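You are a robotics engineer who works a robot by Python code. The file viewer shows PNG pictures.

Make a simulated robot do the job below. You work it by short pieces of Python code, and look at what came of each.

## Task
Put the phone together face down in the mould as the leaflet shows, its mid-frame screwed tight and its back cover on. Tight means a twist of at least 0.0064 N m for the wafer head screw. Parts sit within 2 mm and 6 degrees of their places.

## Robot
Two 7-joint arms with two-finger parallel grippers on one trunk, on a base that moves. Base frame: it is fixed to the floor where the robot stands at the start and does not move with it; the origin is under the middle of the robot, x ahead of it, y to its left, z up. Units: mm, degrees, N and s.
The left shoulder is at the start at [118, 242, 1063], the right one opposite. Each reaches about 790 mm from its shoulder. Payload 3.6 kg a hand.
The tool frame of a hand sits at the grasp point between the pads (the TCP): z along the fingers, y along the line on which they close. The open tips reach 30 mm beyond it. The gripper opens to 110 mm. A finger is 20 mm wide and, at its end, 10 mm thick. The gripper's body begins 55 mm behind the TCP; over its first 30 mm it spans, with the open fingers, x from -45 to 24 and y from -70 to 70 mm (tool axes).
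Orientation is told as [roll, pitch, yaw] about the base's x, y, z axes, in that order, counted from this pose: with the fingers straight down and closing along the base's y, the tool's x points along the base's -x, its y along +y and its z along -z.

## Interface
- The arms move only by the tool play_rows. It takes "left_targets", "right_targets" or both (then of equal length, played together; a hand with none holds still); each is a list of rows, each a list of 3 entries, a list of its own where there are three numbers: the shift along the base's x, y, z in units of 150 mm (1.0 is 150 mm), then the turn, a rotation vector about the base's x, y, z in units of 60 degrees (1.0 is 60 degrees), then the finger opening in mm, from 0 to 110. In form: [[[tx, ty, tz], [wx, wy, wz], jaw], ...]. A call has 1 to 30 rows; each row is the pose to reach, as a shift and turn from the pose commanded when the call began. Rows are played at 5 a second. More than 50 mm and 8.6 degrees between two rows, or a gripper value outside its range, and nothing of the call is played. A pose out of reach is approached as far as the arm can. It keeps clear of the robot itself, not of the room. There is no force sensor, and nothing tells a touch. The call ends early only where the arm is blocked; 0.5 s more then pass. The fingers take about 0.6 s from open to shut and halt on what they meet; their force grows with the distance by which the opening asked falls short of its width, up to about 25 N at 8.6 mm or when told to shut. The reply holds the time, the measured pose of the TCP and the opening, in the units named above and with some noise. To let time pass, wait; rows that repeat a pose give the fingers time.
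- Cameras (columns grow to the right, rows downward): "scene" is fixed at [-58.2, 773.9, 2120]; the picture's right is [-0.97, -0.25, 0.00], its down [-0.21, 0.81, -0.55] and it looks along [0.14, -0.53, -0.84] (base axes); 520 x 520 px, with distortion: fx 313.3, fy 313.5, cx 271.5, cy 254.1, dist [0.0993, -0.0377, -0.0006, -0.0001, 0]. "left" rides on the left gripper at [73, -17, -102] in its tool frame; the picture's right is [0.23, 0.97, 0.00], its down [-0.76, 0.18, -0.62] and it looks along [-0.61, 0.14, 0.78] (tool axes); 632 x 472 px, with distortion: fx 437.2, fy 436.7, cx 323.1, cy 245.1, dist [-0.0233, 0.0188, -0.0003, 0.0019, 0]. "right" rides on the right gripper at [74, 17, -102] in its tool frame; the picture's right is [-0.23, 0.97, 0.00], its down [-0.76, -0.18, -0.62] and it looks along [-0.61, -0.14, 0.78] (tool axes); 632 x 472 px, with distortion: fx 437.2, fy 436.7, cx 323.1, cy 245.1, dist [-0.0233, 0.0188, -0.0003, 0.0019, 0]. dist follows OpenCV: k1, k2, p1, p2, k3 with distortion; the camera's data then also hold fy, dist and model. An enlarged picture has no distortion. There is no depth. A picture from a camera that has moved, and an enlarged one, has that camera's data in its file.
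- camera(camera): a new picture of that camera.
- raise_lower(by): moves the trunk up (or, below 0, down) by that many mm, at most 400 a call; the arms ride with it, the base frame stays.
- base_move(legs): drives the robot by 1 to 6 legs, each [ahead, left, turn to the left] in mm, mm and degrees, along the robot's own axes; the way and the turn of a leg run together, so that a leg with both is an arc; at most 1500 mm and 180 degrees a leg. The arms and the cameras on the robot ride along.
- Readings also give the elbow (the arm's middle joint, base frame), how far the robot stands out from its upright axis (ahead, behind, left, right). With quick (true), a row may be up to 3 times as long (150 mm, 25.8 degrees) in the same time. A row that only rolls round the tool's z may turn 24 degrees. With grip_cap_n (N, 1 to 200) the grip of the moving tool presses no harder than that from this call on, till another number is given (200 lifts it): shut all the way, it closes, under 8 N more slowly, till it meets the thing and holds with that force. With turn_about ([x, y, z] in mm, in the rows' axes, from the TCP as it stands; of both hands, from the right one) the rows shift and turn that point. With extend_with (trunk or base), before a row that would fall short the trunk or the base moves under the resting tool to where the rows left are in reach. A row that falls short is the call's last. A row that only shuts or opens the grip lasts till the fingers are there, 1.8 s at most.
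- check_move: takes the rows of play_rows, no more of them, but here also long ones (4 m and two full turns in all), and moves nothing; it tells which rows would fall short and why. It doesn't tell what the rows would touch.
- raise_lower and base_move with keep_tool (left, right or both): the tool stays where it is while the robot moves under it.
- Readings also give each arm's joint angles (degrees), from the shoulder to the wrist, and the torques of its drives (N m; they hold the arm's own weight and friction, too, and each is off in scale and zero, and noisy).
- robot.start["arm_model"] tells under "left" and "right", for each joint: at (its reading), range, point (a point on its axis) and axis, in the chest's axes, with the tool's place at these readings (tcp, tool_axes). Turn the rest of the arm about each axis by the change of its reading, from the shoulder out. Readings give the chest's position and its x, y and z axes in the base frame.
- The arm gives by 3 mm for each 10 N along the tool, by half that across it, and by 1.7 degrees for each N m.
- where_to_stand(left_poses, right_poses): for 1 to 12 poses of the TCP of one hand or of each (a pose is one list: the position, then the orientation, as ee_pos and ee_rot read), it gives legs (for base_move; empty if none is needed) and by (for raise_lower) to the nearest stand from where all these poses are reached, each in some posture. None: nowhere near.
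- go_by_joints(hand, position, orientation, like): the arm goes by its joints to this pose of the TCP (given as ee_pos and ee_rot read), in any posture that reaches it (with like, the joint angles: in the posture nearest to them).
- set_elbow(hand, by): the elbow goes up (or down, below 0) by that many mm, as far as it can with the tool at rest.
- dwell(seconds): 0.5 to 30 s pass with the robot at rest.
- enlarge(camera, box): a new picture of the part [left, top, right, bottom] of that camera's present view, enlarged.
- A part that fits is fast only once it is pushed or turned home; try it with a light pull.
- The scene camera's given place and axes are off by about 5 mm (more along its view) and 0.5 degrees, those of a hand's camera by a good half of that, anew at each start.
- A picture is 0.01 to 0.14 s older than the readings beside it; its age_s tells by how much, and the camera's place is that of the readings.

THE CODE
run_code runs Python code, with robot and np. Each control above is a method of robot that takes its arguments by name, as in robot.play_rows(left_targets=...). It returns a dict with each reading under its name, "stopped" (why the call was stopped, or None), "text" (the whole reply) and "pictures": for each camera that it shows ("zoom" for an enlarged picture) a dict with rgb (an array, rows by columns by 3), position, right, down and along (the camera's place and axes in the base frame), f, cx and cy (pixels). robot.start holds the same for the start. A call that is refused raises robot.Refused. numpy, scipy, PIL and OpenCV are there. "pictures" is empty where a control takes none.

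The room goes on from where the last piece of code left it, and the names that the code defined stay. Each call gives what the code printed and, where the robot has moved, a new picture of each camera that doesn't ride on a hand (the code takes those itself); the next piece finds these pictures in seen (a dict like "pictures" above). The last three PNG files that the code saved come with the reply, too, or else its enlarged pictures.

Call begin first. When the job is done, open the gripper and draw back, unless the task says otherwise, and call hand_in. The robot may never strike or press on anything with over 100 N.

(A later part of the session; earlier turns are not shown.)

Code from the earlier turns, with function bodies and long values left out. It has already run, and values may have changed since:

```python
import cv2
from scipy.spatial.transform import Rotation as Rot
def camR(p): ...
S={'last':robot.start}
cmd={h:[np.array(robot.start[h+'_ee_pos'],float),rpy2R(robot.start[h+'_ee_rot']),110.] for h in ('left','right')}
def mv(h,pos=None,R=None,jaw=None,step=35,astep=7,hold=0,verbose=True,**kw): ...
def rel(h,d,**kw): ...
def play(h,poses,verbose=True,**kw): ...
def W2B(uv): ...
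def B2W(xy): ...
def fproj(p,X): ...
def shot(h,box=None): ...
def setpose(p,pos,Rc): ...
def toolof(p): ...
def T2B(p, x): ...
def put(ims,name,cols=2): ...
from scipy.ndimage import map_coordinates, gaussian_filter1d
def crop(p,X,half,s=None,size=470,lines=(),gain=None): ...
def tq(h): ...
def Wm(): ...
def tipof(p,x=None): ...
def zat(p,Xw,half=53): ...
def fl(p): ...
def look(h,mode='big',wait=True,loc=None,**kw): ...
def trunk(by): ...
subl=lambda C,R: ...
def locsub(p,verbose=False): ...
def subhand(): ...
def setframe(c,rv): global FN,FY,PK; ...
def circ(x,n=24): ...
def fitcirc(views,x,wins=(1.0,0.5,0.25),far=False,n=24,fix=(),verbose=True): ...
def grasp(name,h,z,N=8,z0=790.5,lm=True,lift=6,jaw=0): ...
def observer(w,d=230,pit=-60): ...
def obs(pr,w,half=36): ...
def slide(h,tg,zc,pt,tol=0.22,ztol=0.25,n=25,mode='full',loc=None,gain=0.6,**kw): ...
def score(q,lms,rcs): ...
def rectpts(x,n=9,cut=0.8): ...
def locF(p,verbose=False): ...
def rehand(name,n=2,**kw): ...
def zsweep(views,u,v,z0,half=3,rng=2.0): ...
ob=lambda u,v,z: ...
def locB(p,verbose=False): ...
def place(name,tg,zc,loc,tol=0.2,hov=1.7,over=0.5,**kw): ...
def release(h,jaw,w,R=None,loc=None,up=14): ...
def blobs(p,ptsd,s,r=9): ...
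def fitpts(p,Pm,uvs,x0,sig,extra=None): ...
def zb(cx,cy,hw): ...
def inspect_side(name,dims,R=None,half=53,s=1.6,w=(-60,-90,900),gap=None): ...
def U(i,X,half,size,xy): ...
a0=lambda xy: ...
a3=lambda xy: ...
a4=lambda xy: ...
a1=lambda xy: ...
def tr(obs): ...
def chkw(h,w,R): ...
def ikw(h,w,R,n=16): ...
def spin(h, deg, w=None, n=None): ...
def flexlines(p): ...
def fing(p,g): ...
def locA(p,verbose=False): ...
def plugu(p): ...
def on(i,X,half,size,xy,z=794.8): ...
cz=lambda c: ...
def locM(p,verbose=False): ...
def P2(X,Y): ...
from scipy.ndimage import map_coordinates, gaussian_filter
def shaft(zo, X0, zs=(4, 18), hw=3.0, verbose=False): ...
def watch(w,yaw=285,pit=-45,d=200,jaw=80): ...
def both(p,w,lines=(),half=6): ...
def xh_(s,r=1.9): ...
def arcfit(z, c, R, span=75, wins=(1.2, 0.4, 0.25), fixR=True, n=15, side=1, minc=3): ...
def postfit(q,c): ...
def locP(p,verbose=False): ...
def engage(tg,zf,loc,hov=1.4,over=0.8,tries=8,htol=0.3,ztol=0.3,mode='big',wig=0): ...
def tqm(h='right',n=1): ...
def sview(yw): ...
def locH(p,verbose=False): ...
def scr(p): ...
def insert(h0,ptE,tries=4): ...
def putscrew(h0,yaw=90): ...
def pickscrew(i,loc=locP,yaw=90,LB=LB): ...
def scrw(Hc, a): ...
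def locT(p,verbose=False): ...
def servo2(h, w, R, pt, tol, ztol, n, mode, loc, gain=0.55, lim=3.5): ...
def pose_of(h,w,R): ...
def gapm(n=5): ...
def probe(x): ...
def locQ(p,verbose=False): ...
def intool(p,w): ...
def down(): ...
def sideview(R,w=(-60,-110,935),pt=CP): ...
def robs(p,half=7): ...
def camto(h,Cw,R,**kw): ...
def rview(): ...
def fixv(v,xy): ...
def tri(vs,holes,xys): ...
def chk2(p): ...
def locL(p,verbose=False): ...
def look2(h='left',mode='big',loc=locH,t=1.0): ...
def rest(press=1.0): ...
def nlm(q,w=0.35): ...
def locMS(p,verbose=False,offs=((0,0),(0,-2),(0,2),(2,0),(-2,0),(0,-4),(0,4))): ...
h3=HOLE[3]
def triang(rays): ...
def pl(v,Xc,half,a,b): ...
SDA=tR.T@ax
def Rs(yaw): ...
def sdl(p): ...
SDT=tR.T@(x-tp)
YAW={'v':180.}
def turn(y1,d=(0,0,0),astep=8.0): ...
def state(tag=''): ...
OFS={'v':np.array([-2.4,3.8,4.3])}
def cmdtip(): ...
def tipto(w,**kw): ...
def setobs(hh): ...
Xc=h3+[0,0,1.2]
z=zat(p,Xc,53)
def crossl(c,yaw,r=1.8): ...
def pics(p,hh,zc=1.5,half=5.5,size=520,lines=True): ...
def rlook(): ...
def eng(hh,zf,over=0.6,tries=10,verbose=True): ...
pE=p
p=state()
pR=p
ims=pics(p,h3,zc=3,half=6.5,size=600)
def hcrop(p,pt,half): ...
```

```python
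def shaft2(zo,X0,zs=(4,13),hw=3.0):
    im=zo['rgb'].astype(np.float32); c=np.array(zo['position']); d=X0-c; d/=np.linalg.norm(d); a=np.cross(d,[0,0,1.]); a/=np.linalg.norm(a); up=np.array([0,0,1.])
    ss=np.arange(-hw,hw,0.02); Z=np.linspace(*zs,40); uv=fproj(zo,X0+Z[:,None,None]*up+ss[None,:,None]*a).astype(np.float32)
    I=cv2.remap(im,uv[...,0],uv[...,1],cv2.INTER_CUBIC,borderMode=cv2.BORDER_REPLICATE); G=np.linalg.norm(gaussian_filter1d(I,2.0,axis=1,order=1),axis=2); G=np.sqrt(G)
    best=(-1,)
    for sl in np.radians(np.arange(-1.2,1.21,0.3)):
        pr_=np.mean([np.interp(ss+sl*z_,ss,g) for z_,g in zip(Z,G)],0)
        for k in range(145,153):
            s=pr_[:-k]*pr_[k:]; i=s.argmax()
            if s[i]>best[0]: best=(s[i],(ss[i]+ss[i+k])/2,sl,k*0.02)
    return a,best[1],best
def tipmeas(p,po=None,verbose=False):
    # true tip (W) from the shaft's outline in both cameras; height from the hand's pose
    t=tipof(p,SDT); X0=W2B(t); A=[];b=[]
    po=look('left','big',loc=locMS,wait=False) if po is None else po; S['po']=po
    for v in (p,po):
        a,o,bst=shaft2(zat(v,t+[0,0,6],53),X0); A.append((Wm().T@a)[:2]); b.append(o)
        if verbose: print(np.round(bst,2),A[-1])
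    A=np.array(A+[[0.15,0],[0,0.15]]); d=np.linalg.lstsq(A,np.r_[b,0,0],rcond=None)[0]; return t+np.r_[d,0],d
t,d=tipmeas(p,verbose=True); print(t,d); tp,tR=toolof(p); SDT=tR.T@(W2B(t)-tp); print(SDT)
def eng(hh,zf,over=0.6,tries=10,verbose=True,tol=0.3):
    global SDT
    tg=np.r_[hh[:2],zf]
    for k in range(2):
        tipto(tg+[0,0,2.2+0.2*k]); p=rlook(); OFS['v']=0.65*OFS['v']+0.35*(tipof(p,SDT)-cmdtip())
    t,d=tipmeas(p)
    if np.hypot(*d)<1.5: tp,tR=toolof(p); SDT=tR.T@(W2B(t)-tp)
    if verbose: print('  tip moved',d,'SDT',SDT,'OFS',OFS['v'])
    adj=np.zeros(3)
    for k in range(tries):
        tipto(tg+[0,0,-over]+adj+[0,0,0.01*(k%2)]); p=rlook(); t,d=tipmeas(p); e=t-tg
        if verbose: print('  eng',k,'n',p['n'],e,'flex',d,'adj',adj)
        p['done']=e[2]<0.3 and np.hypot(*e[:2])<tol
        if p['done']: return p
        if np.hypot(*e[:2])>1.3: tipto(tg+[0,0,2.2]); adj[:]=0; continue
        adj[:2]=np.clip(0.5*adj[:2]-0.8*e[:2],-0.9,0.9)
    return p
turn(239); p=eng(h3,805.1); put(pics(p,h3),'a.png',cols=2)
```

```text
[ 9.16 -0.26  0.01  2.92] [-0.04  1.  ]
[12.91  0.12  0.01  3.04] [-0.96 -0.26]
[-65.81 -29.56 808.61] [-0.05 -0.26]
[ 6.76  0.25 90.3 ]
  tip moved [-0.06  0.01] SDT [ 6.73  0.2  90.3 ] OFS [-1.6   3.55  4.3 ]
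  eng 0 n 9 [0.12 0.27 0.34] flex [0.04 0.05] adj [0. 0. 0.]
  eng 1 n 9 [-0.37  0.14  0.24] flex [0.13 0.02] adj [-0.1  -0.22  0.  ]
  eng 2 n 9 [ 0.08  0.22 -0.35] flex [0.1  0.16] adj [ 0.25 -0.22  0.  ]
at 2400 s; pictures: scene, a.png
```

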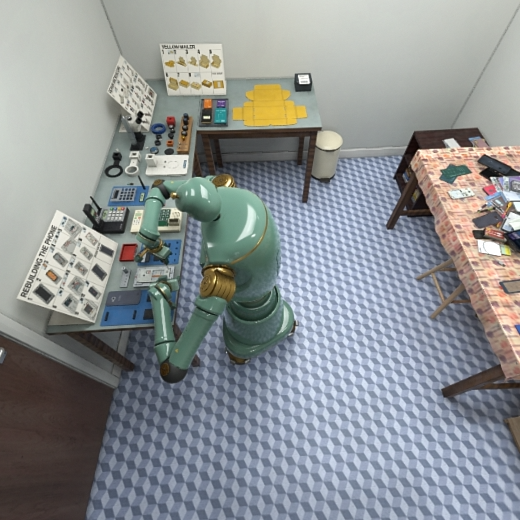

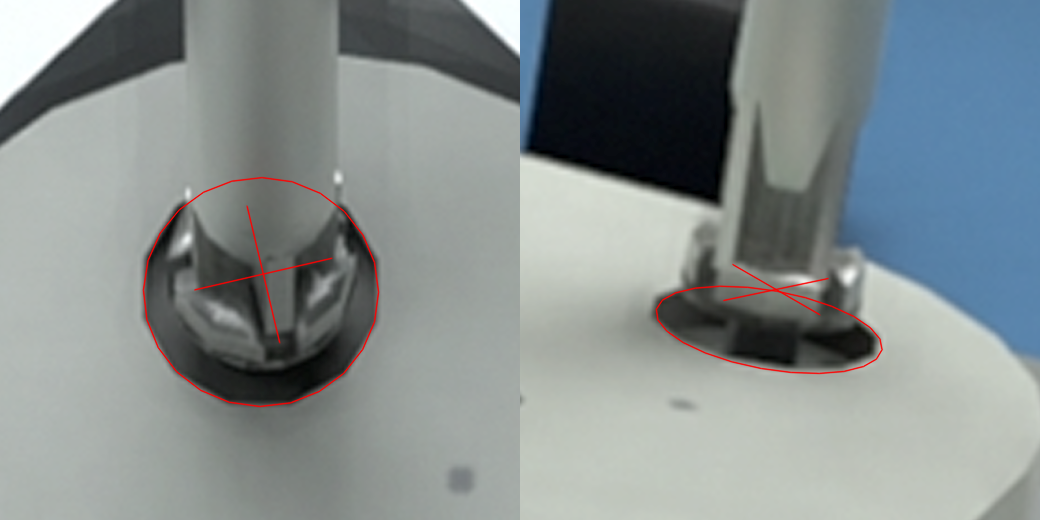

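```python
def rep(hh,tag=''):
    p=rlook(); t,d=tipmeas(p); print(tag,'yaw',YAW['v'],'n',p['n'],'tip',t-np.r_[hh[:2],0],'flex',d,'load',tipof(p,SDT)-cmdtip()-OFS['v'],'tq',tq('right')[[0,2,6]]); return p
rel('right',[0,0,-1.2],verbose=False); p=rep(h3); ims=pics(p,h3,size=400)
turn(194); p=rep(h3); ims+=pics(p,h3,size=400)
turn(149); p=rep(h3); ims+=pics(p,h3,size=400)
put(ims,'a.png',cols=2)
```

```text
yaw 239 n 9 tip [  0.2   -0.07 804.32] flex [0.18 0.14] load [-0.23  0.01  1.02] tq [12.79  6.58  0.12]
 yaw 194 n 12 tip [  0.22  -0.01 804.49] flex [0.21 0.05] load [-0.24  0.16  1.19] tq [12.15  6.3   0.1 ]
 yaw 149 n 11 tip [  0.17  -0.13 804.37] flex [ 0.75 -0.39] load [-0.83  0.48  1.07] tq [11.51  5.59  0.12]
at 2405 s; pictures: scene, a.png
```

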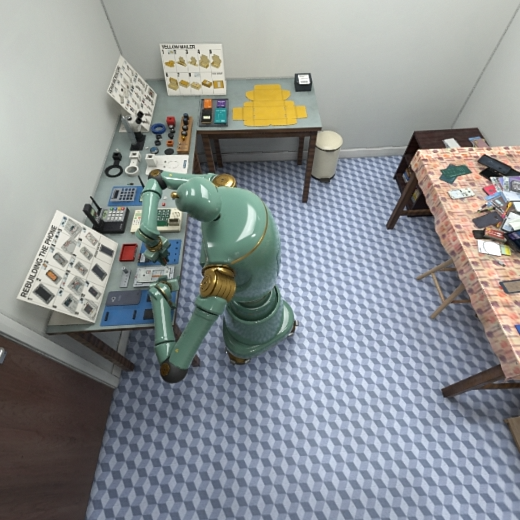

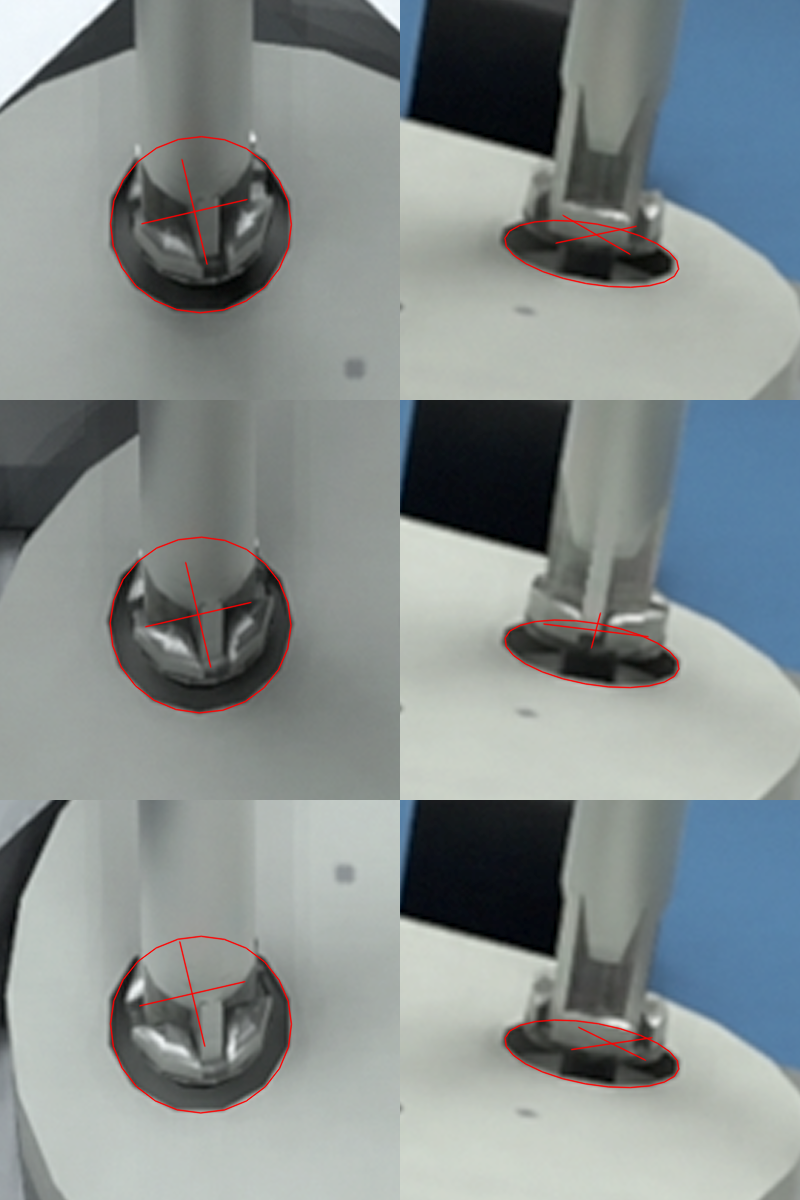

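```python
turn(59,d=(0,0,-0.3)); p=rep(h3); ims=pics(p,h3,size=400)
turn(-31,d=(0,0,-0.3)); p=rep(h3); ims+=pics(p,h3,size=400)
put(ims,'a.png',cols=2)
```

```text
yaw 59 n 12 tip [  0.06   0.23 804.14] flex [ 0.06 -0.49] load [-0.25  0.93  1.14] tq [11.4   5.47  0.11]
 yaw -31 n 12 tip [  0.1   -0.   803.77] flex [-0.89  0.26] load [ 0.74 -0.04  1.07] tq [11.11  4.92  0.12]
at 2412 s; pictures: scene, a.png
```

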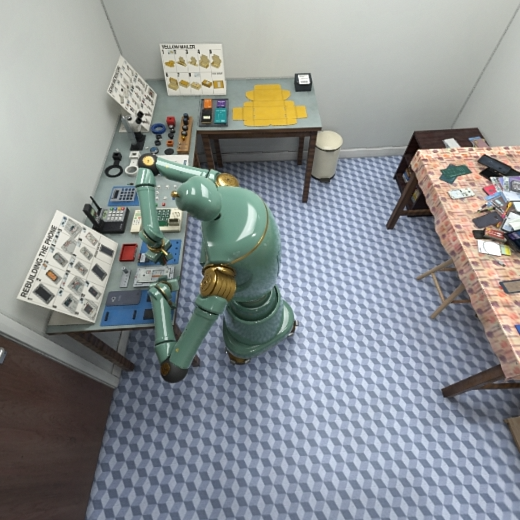

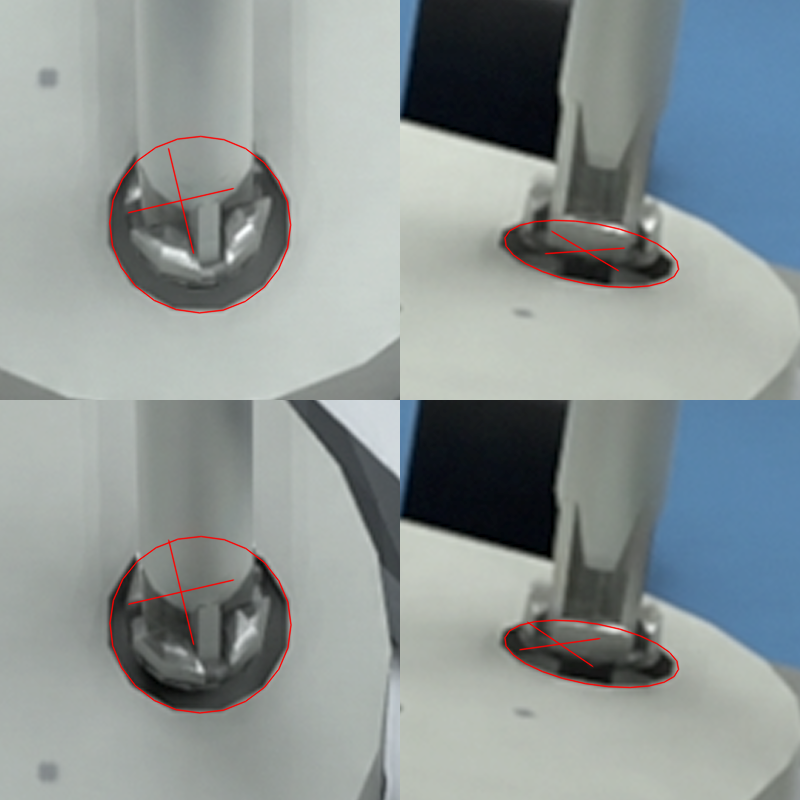

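```python
def tipz(po,t):
    zo=zat(po,t,53); im=zo['rgb'].astype(np.float32); X0=W2B(t); d=X0-zo['position']; a=np.cross(d,[0,0,1.]); a/=np.linalg.norm(a); zz=np.arange(-1.3,1.3,0.02); G=0
    for sg in (-1,1):
        uv=fproj(zo,X0+zz[:,None,None]*np.array([0,0,1.])+(sg*np.linspace(0.6,1.15,6))[None,:,None]*a).astype(np.float32)
        I=cv2.remap(im,uv[...,0],uv[...,1],cv2.INTER_CUBIC).mean(1); G=G+np.linalg.norm(gaussian_filter1d(I,2.5,axis=0,order=1),axis=1)
    return zz[G.argmax()]+0.08,G.max()
def recal(hh,zf,yaw=195):
    global SDT
    rel('right',[0,0,5],verbose=False); turn(yaw); tipto(np.r_[hh[:2],max(zf,804)+4.2]); p=rlook(); t,d=tipmeas(p); dz,g=tipz(S['po'],t); t2=t+[0,0,dz]
    tp,tR=toolof(p); SDT=tR.T@(W2B(t2)-tp); print('recal',d,round(dz,2),round(g,1),'SDT',SDT,'tip-cmd',t2-cmdtip()); return p
def headpic(hh,zf,size=520):
    Xc=hh+[0,0,0.5]; zo=zat(S['po'],Xc,53); return crop(zo,Xc,3.5,size=size,gain=0.8,lines=[circ(np.r_[hh,2.37]),circ(np.r_[hh[:2],zf+0.7,1.75]),circ(np.r_[hh[:2],zf-0.37,1.9])])
p=recal(h3,804.6); put(pics(p,h3,zc=3,half=6.5)+[headpic(h3,804.6)],'a.png',cols=3)
```

```text
recal [0.87 0.43] 0.14 35.6 SDT [ 7.67 -0.   90.1 ] tip-cmd [-2.04  3.09  4.18]
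at 2420 s; pictures: scene, a.png
```

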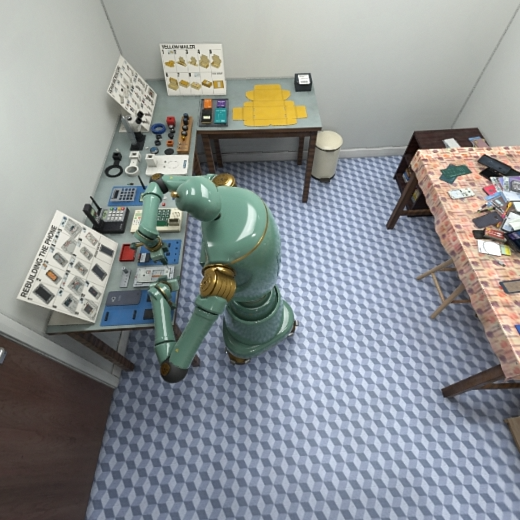

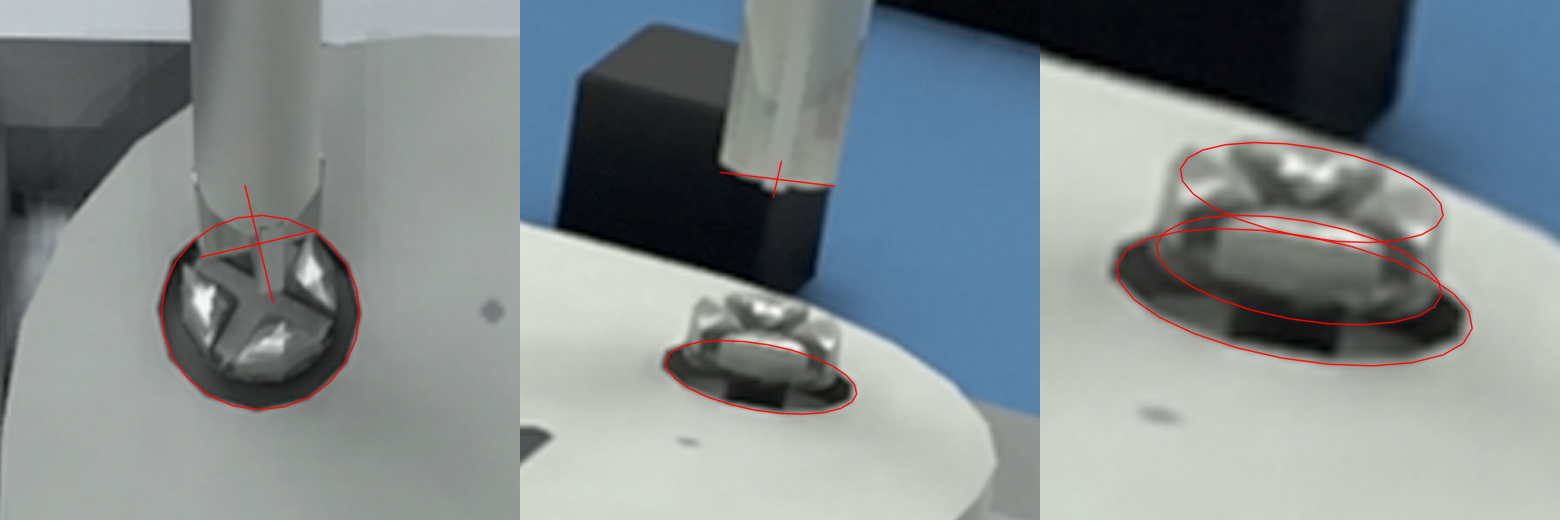

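```python
DS=np.array([-0.7,0.2,0]); SD0=(np.array([6.95,0.07]),SDA.copy())
def cmdtip(): return B2W(cmd['right'][0]+cmd['right'][1]@(SDT+DS))
def turn(y1,d=(0,0,0),astep=8.0):
    y0=YAW['v']; c0=cmd['right'][0]+cmd['right'][1]@(SDT+DS); R0=cmd['right'][1]; n=max(1,int(np.ceil(abs(y1-y0)/astep))); d=Wm()@np.array(d,float); rows=[]
    for i in range(1,n+1):
        R=Rot.from_euler('z',(y1-y0)*i/n,degrees=True).as_matrix()@R0; rows.append((c0+d*i/n-R@(SDT+DS),R,cmd['right'][2]))
    r=play('right',rows,False); YAW['v']=y1; return r
def upright():
    global SDA
    a=SD0[1]+np.r_[(SDT[:2]-SD0[0])/80,0]; SDA=a/np.linalg.norm(a); c0=cmd['right'][0]+cmd['right'][1]@(SDT+DS); R=Rs(YAW['v']); mv('right',c0-R@(SDT+DS),R,verbose=False)
def drive(hh,zf,y0,legs=(90,90,90),pre=1.2,sink=0.15,show=True):
    upright(); turn(y0); p=eng(hh,zf); ims=pics(p,hh,size=380)
    if not p['done']: put(ims,'a.png',cols=2); return None
    tipto(np.r_[hh[:2],zf-0.3-pre]); 
    for L in legs:
        turn(YAW['v']-L,d=(0,0,-sink*L/90)); p=rep(hh); ims+=pics(p,hh,size=380)
    put(ims[0::2]+ims[1::2],'a.png',cols=len(ims)//2); return p
OFS['v']=np.array([-1.7,3.6,4.3])
p=drive(h3,804.4,236)
if p is not None: p=recal(h3,804.2); put(pics(p,h3,zc=3,half=6.5)[:1]+[headpic(h3,804.2)],'b.png',cols=2)
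```

```text
tip moved [0.03 0.  ] SDT [ 7.69  0.02 90.1 ] OFS [-2.39  3.84  4.47]
  eng 0 n 8 [-1.43  0.5   0.43] flex [0.07 0.17] adj [0. 0. 0.]
  eng 1 n 9 [-0.67  0.5   0.52] flex [-0.01 -0.13] adj [0. 0. 0.]
  eng 2 n 10 [-0.59  0.6   0.26] flex [-0.01 -0.14] adj [ 0.54 -0.4   0.  ]
  eng 3 n 10 [-0.32 -0.1   0.5 ] flex [-0.19 -0.28] adj [ 0.74 -0.68  0.  ]
  eng 4 n 10 [-0.29  0.18  0.36] flex [-0.21 -0.06] adj [ 0.63 -0.26  0.  ]
  eng 5 n 10 [-0.22  0.18  0.3 ] flex [-0.19 -0.11] adj [ 0.54 -0.27  0.  ]
  eng 6 n 10 [-0.29 -0.05  0.44] flex [-0.34 -0.41] adj [ 0.45 -0.28  0.  ]
  eng 7 n 10 [-0.25 -0.02  0.48] flex [-0.35 -0.41] adj [ 0.45 -0.1   0.  ]
  eng 8 n 10 [-0.29  0.02  0.42] flex [-0.47 -0.47] adj [ 0.43 -0.04  0.  ]
  eng 9 n 10 [ 0.16  0.02 -0.22] flex [-0.41 -0.56] adj [ 0.44 -0.04  0.  ]
 yaw 146 n 11 tip [ -0.74   0.71 803.76] flex [-0.84  0.49] load [0.1  0.22 1.01] tq [12.47  6.32  0.11]
 yaw 56 n 11 tip [  0.14   0.16 803.81] flex [-0.5 -0.3] load [0.64 0.46 1.21] tq [11.85  5.35  0.12]
 yaw -34 n 14 tip [  0.2    0.02 803.54] flex [ 0.16 -0.22] load [0.04 0.23 1.09] tq [11.26  5.19  0.11]
recal [-0.27 -0.02] -0.26 34.6 SDT [ 7.44 -0.03 90.38] tip-cmd [-1.91  3.94  4.49]
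at 2451 s; pictures: scene, a.png, b.png
```

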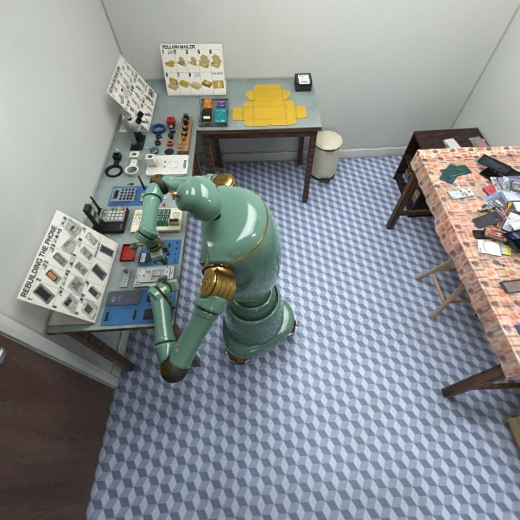

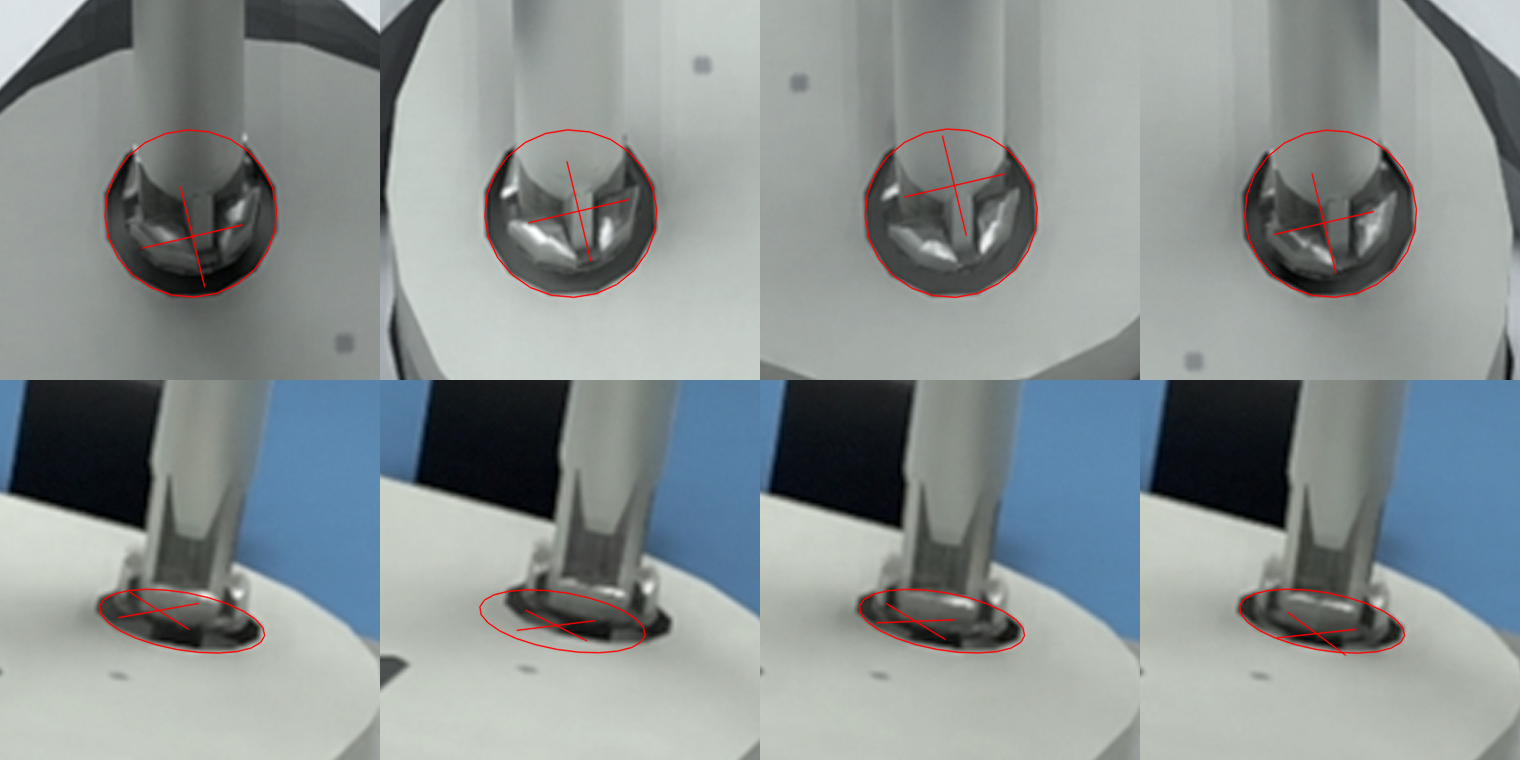

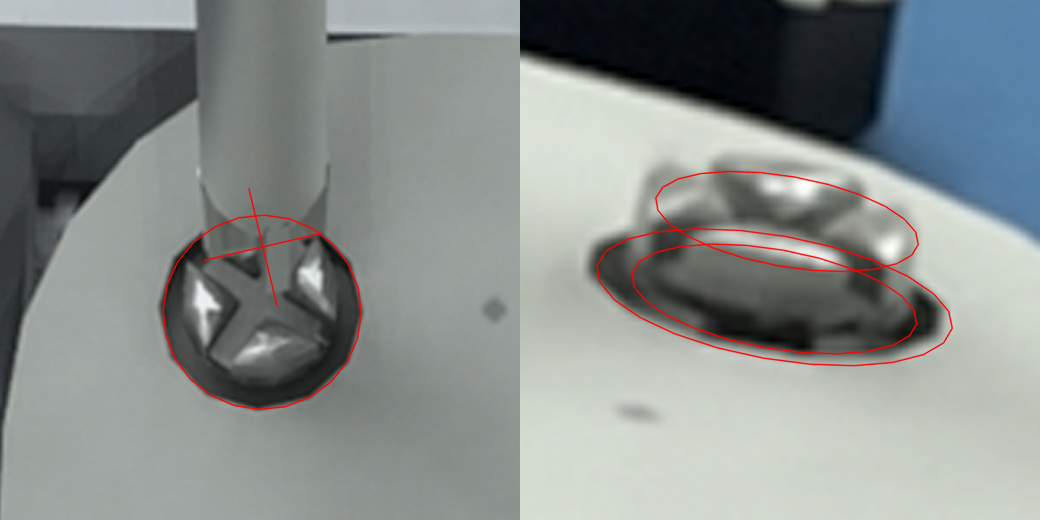

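```python
def holefit(p,hh,ru=1.6,rv=4.5):
    z=zat(p,hh,53); g=gaussian_filter(z['rgb'].astype(np.float32).mean(2),1.0); cw=B2W(z['position']); e1=(cw-hh)*[1,1,0]; e1/=np.linalg.norm(e1); e2=np.array([-e1[1],e1[0],0])
    A=np.radians(np.linspace(-105,105,29)); N=np.cos(A)[:,None]*e1+np.sin(A)[:,None]*e2; el=(cw-hh)[2]/np.linalg.norm(cw-hh); wd=0.13/np.hypot(np.cos(A)*el,np.sin(A))
    DV,DU=np.meshgrid(np.arange(-rv,rv,0.1),np.arange(-ru,ru,0.05),indexing='ij'); C=hh+DV[...,None]*e1+DU[...,None]*e2
    smp=lambda r:(lambda uv:cv2.remap(g,uv[...,0].reshape(len(C),-1),uv[...,1].reshape(len(C),-1),cv2.INTER_LINEAR).reshape(uv.shape[:-1]))(fproj(z,W2B(C[:,:,None,:]+r[:,None]*N)).astype(np.float32))
    o1,i1=smp(2.35+wd),smp(2.35-wd); o2=smp(2.35+3*wd)
    sc=(np.clip(o1-i1,-20,60)-0.5*np.abs(o2-o1)).mean(2); i,j=np.unravel_index(sc.argmax(),sc.shape); d=hh-C[i,j]
    # move the camera across its line of sight so that the rim falls on the hole
    l=(cw-hh)/np.linalg.norm(cw-hh); d=d-l*(d@l); q=dict(setpose(p,p['position']+Wm()@d,camR(p))); q['hs']=sc.max(); q['hd']=d; return q
def obsnow(hh):
    b=shot('left'); b=setpose(b,S['po']['position'],camR(S['po'])); b['n']=-1; q=holefit(b,hh)
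    if q['hs']<12: print('weak rim',q['hs'])
    S['po']=q; return q
def tipmeas(p,po=None,verbose=False):
    t=tipof(p,SDT); X0=W2B(t); A=[];b=[]; po=obsnow(S['hh'])
    for v in (p,po):
        a,o,bst=shaft2(zat(v,t+[0,0,6],53),X0); A.append((Wm().T@a)[:2]); b.append(o)
    A=np.array(A+[[0.15,0],[0,0.15]]); d=np.linalg.lstsq(A,np.r_[b,0,0],rcond=None)[0]; return t+np.r_[d,0],d
def pics(p,hh,zc=1.5,half=5.5,size=520,lines=True):
    Xc=hh+[0,0,zc]; z=zat(p,Xc,53); zo=zat(S['po'],Xc,53); S['zz']=(z,zo,Xc,half,size); L=[B2W(l) for l in sdl(p)[1:]]+[circ(np.r_[hh,2.37])] if lines else []
    return [crop(z,Xc,half,size=size,gain=0.8,lines=L),crop(zo,Xc,half,size=size,gain=0.8,lines=L)]
S['hh']=h3; q=obsnow(h3); print(q['hs'],q['hd']); q=holefit(p,h3,1,1); print(q['hs'],q['hd'])
p=drive(h3,804.05,233)
if p is not None: p=recal(h3,803.9); put(pics(p,h3,zc=3,half=6.5)[:1]+[headpic(h3,803.9)],'b.png',cols=2)
```

```text
49.44297 [-0.1  -0.03 -0.  ]
55.09645 [-0.09  0.04  0.04]
  tip moved [0.03 0.1 ] SDT [ 7.54 -0.07 90.37] OFS [-2.43  3.8   4.32]
  eng 0 n 9 [-0.36  0.99  0.31] flex [-0.03 -0.19] adj [0. 0. 0.]
  eng 1 n 9 [-0.36  1.11  0.34] flex [-0.11 -0.12] adj [ 0.28 -0.8   0.  ]
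  eng 2 n 9 [-0.34  1.04  0.32] flex [-0.13 -0.18] adj [ 0.43 -0.9   0.  ]
  eng 3 n 10 [ 0.17 -0.04 -0.17] flex [-0.1  -0.17] adj [ 0.49 -0.9   0.  ]
 yaw 143 n 10 tip [  0.1   -0.11 802.94] flex [-0.54 -0.09] load [ 0.64 -0.02  0.54] tq [12.05  5.91  0.1 ]
 yaw 53 n 9 tip [  0.08   0.13 803.08] flex [-0.3   0.24] load [ 0.39 -0.11  0.83] tq [12.4   6.27  0.08]
 yaw -37 n 14 tip [  0.11  -0.01 803.28] flex [0.08 0.04] load [ 0.03 -0.06  1.18] tq [11.54  5.19  0.12]
recal [-0.03 -0.11] 0.08 34.4 SDT [ 7.48  0.03 90.29] tip-cmd [-2.54  5.56  3.86]
at 2477 s; pictures: scene, a.png, b.png
```

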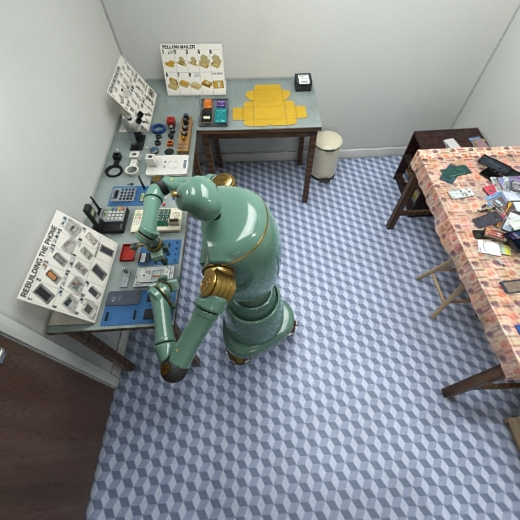

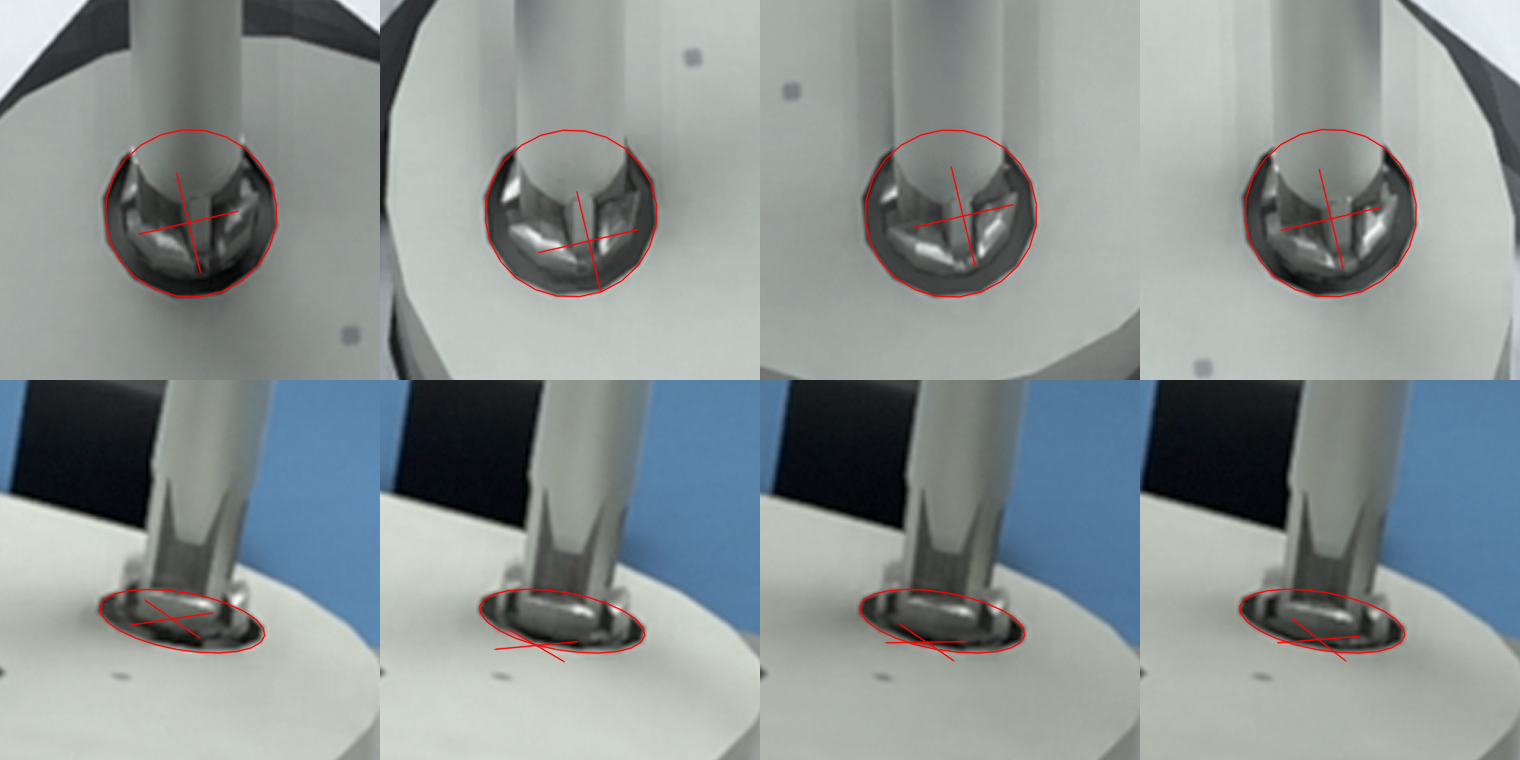

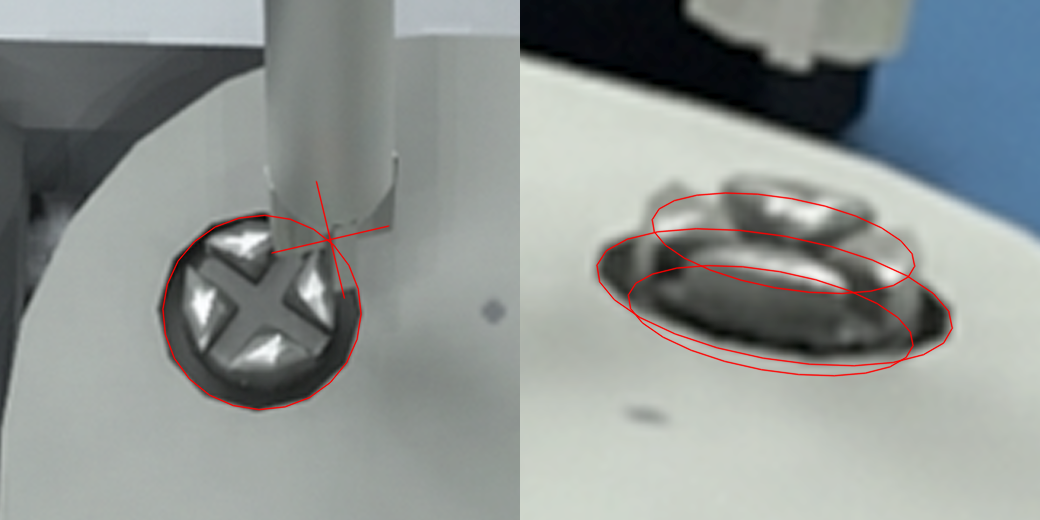

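```python
def headpic(hh,zf,size=520):
    Xc=hh+[0,0,0.5]; zo=zat(S['po'],Xc,53); return crop(zo,Xc,3.5,size=size,gain=0.8,lines=[circ(np.r_[hh,2.37]),circ(np.r_[hh[:2],zf+0.7,1.75])])
out=[]
for y0,zf in ((230,803.8),(227,803.55)):
    p=drive(h3,zf,y0,pre=1.0,sink=0.08)
    if p is None: break
    p=recal(h3,zf); out+=pics(p,h3,zc=1.5,half=4.5,size=400,lines=False)[:1]+[headpic(h3,zf,400)]
if out: put(out,'b.png',cols=4)
```

```text
tip moved [ 0.01 -0.03] SDT [ 7.46  0.05 90.3 ] OFS [-1.89  3.83  4.58]
  eng 0 n 10 [ 0.53 -0.24  0.61] flex [0.07 0.1 ] adj [0. 0. 0.]
  eng 1 n 11 [-0.14 -0.06 -0.1 ] flex [0.38 0.24] adj [-0.42  0.19  0.  ]
 yaw 140 n 10 tip [  0.23  -0.46 803.35] flex [-0.37 -0.14] load [ 0.6  -0.32  0.93] tq [11.75  5.66  0.12]
 yaw 50 n 11 tip [  0.11   0.18 803.18] flex [ 0.06 -0.07] load [0.05 0.25 0.84] tq [12.    6.44  0.12]
 yaw -40 n 13 tip [  0.22  -0.14 802.91] flex [-0.18 -0.09] load [ 0.4  -0.06  0.65] tq [11.37  4.95  0.12]
recal [0.1  0.15] 0.22 35.2 SDT [ 7.58 -0.07 90.07] tip-cmd [-1.29  4.51  5.02]
  tip moved [ 0.03 -0.04] SDT [ 7.58 -0.02 90.07] OFS [-2.65  4.62  4.91]
  eng 0 n 12 [-0.09  1.08  0.78] flex [0.12 0.15] adj [0. 0. 0.]
  eng 1 n 13 [0.01 0.94 0.79] flex [0.13 0.24] adj [ 0.08 -0.87  0.  ]
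  eng 2 n 11 [-0.01  0.89  0.77] flex [0.11 0.27] adj [ 0.03 -0.9   0.  ]
  eng 3 n 12 [-0.    0.87  0.82] flex [0.08 0.3 ] adj [ 0.03 -0.9   0.  ]
  eng 4 n 13 [-0.    0.85  0.78] flex [0.07 0.32] adj [ 0.01 -0.9   0.  ]
  eng 5 n 13 [0.02 0.87 0.73] flex [0.1  0.37] adj [ 0.01 -0.9   0.  ]
  eng 6 n 13 [0.03 0.85 0.77] flex [0.08 0.37] adj [-0.01 -0.9   0.  ]
  eng 7 n 13 [-0.    0.84  0.74] flex [0.05 0.38] adj [-0.03 -0.9   0.  ]
  eng 8 n 12 [0.02 0.85 0.69] flex [0.09 0.4 ] adj [-0.01 -0.9   0.  ]
  eng 9 n 12 [0.04 0.84 0.67] flex [0.11 0.41] adj [-0.02 -0.9   0.  ]
at 2513 s; pictures: scene, a.png, b.png
```

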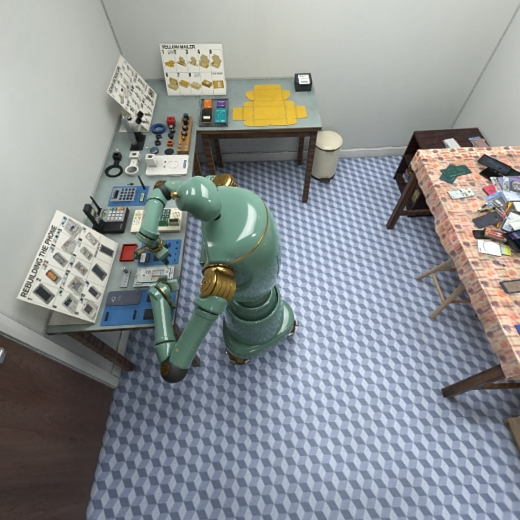

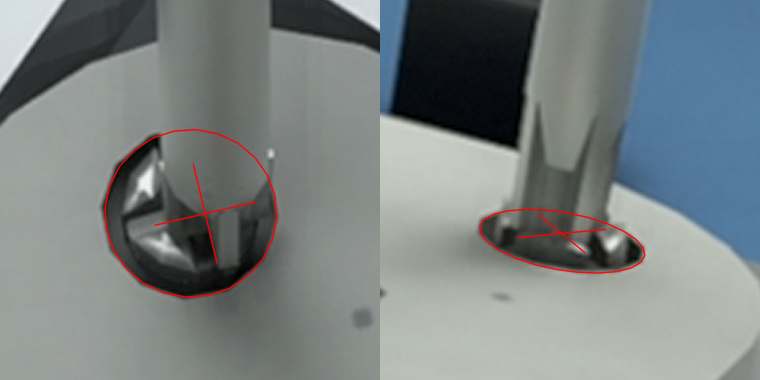

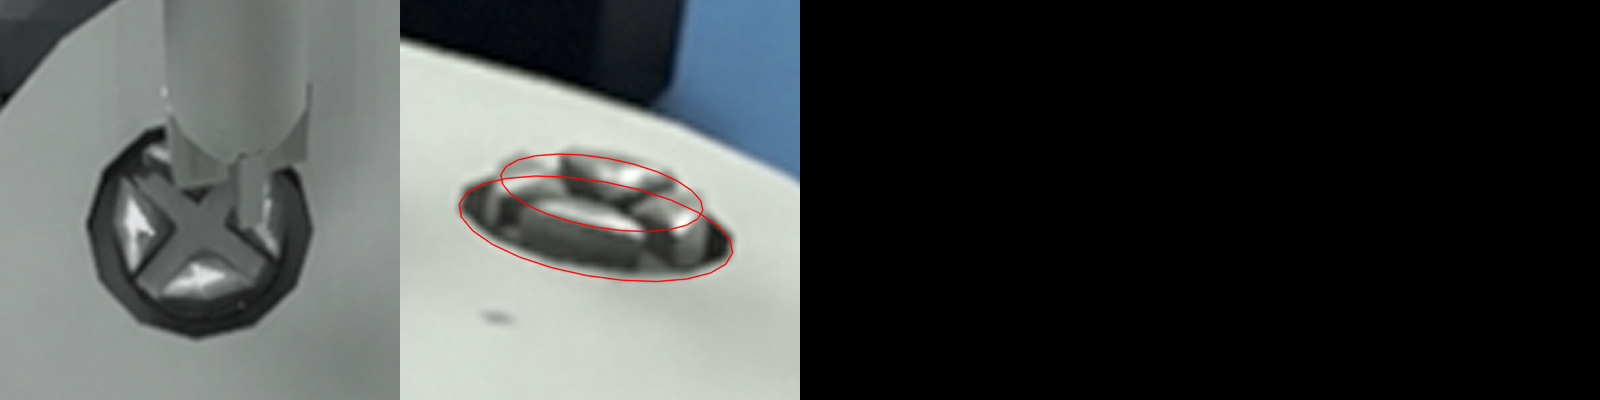

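```python
def eng(hh,zf,over=0.55,tries=8,verbose=True,tol=0.33):
    global SDT
    tg=np.r_[hh[:2],zf]; log=[]
    for k in range(tries):
        tipto(tg+[0,0,2.2+0.02*(k%2)]); p=rlook(); t,d=tipmeas(p)
        if np.hypot(*d)<1.5: tp,tR=toolof(p); SDT=tR.T@(W2B(t)-tp)
        o=t-cmdtip(); OFS['v']=0.65*OFS['v']+0.35*o; adj=np.r_[-0.25*(o-OFS['v'])[:2],0]
        for j in range(3):
            tipto(tg+[0,0,-over-0.15*j]+adj); p=rlook(); t,d=tipmeas(p); e=t-tg; r=np.hypot(*e[:2]); log.append(np.round(e,2).tolist())
            p['done']=e[2]<0.2 and r<tol
            if p['done']:
                if verbose: print('  engaged after',len(log),log[-1],'SDT',SDT,'OFS',OFS['v'])
                return p
            if r>0.65: break
            adj[:2]=np.clip(0.5*adj[:2]-0.9*e[:2],-0.9,0.9)
        rel('right',[0,0,2.5],verbose=False)
    print('  not engaged',log); return p
rel('right',[0,0,3],verbose=False)
def strokes(hh,y0,zf,n,dz=0.26,legs=(90,90,90)):
    out=[]
    for i in range(n):
        p=drive(hh,zf,y0,legs=legs,pre=1.0,sink=0.08)
        if p is None: break
        y0=YAW['v']+270-3+ (90 if YAW['v']<-45 else 0); zf-=dz*sum(legs)/270
        p=recal(hh,zf); out+=pics(p,hh,zc=1.5,half=4.5,size=400,lines=False)[:1]+[headpic(hh,zf,400)]
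    if out: put(out,'b.png',cols=min(4,len(out)))
    print('next y0',y0,'zf',zf); return y0,zf
y0,zf=strokes(h3,227,803.75,1)
```

```text
engaged after 2 [0.05, -0.1, -0.27] SDT [ 8.39 -0.09 90.02] OFS [-2.42  4.57  4.84]
 yaw 137 n 10 tip [  0.13  -0.25 803.2 ] flex [ 0.09 -0.32] load [0.04 0.07 0.83] tq [11.81  5.82  0.11]
 yaw 47 n 9 tip [ -0.01   0.17 802.82] flex [-0.25  0.36] load [ 0.24 -0.2   0.53] tq [12.01  5.9   0.08]
 yaw -43 n 12 tip [  0.19  -0.09 802.49] flex [-0.71  0.64] load [ 0.9  -0.73  0.28] tq [11.74  5.22  0.13]
recal [0.79 0.17] 0.22 37.6 SDT [ 9.19 -0.05 89.76] tip-cmd [-1.87  4.24  5.32]
next y0 224 zf 803.49
at 2537 s; pictures: scene, a.png, b.png
```

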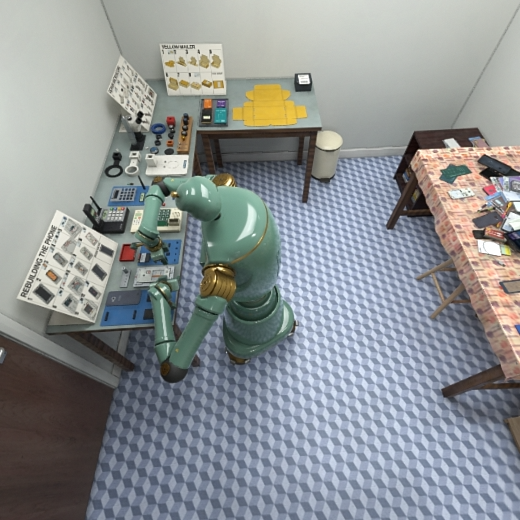

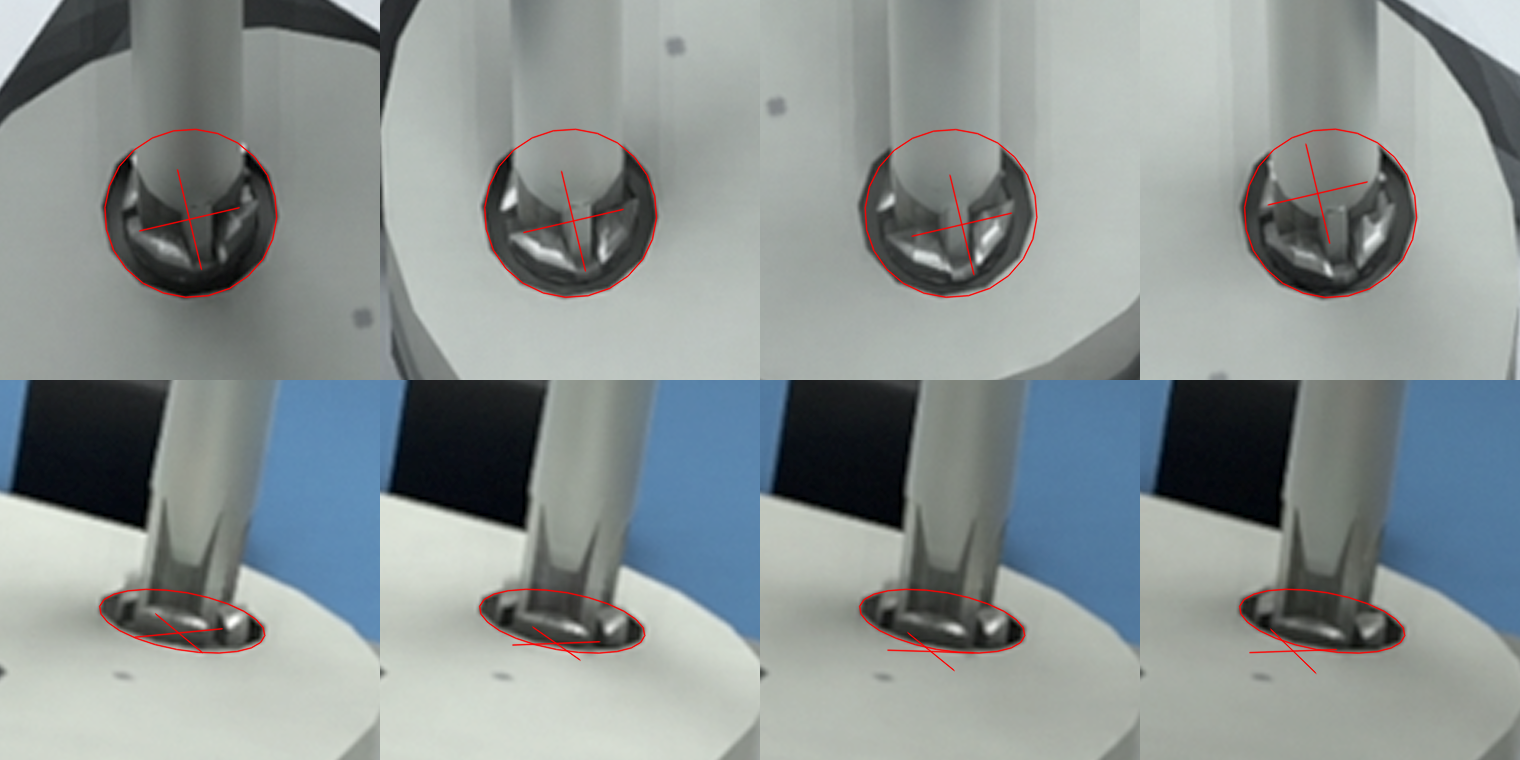

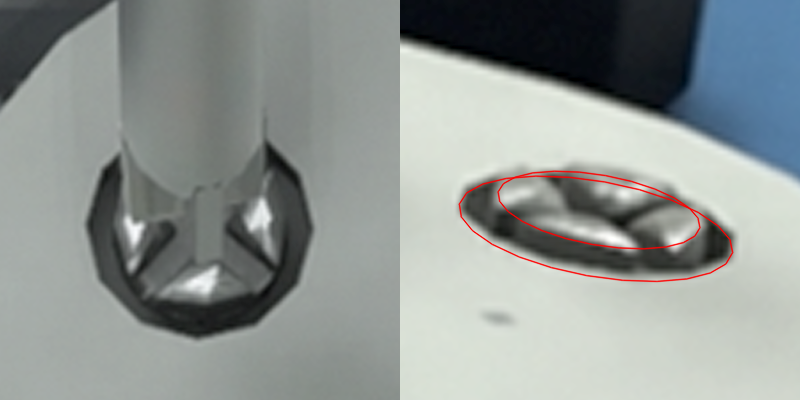

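```python
DS=np.array([-1.1,0.2,0]); OFS['v']=np.array([-2.1,4.0,4.8])
y0,zf=strokes(h3,y0,803.5,1)
```

```text
engaged after 3 [0.14, 0.09, -0.18] SDT [ 9.29  0.01 89.75] OFS [-2.23  3.82  4.46]
 yaw 134 n 8 tip [  0.42  -0.45 803.2 ] flex [-0.79  0.07] load [ 1.21 -0.52  1.08] tq [12.97  6.74  0.09]
 yaw 44 n 13 tip [  0.13   0.19 802.74] flex [-0.18 -0.08] load [0.31 0.26 0.7 ] tq [11.44  5.7   0.13]
 yaw -46 n 11 tip [  0.1    0.02 802.5 ] flex [ 0.23 -0.15] load [-0.13  0.17  0.54] tq [11.07  5.03  0.13]
recal [-0.44 -0.17] 0.0 38.0 SDT [ 8.82  0.06 89.78] tip-cmd [-0.45  4.39  4.06]
next y0 311 zf 803.24
at 2562 s; pictures: scene, a.png, b.png
```

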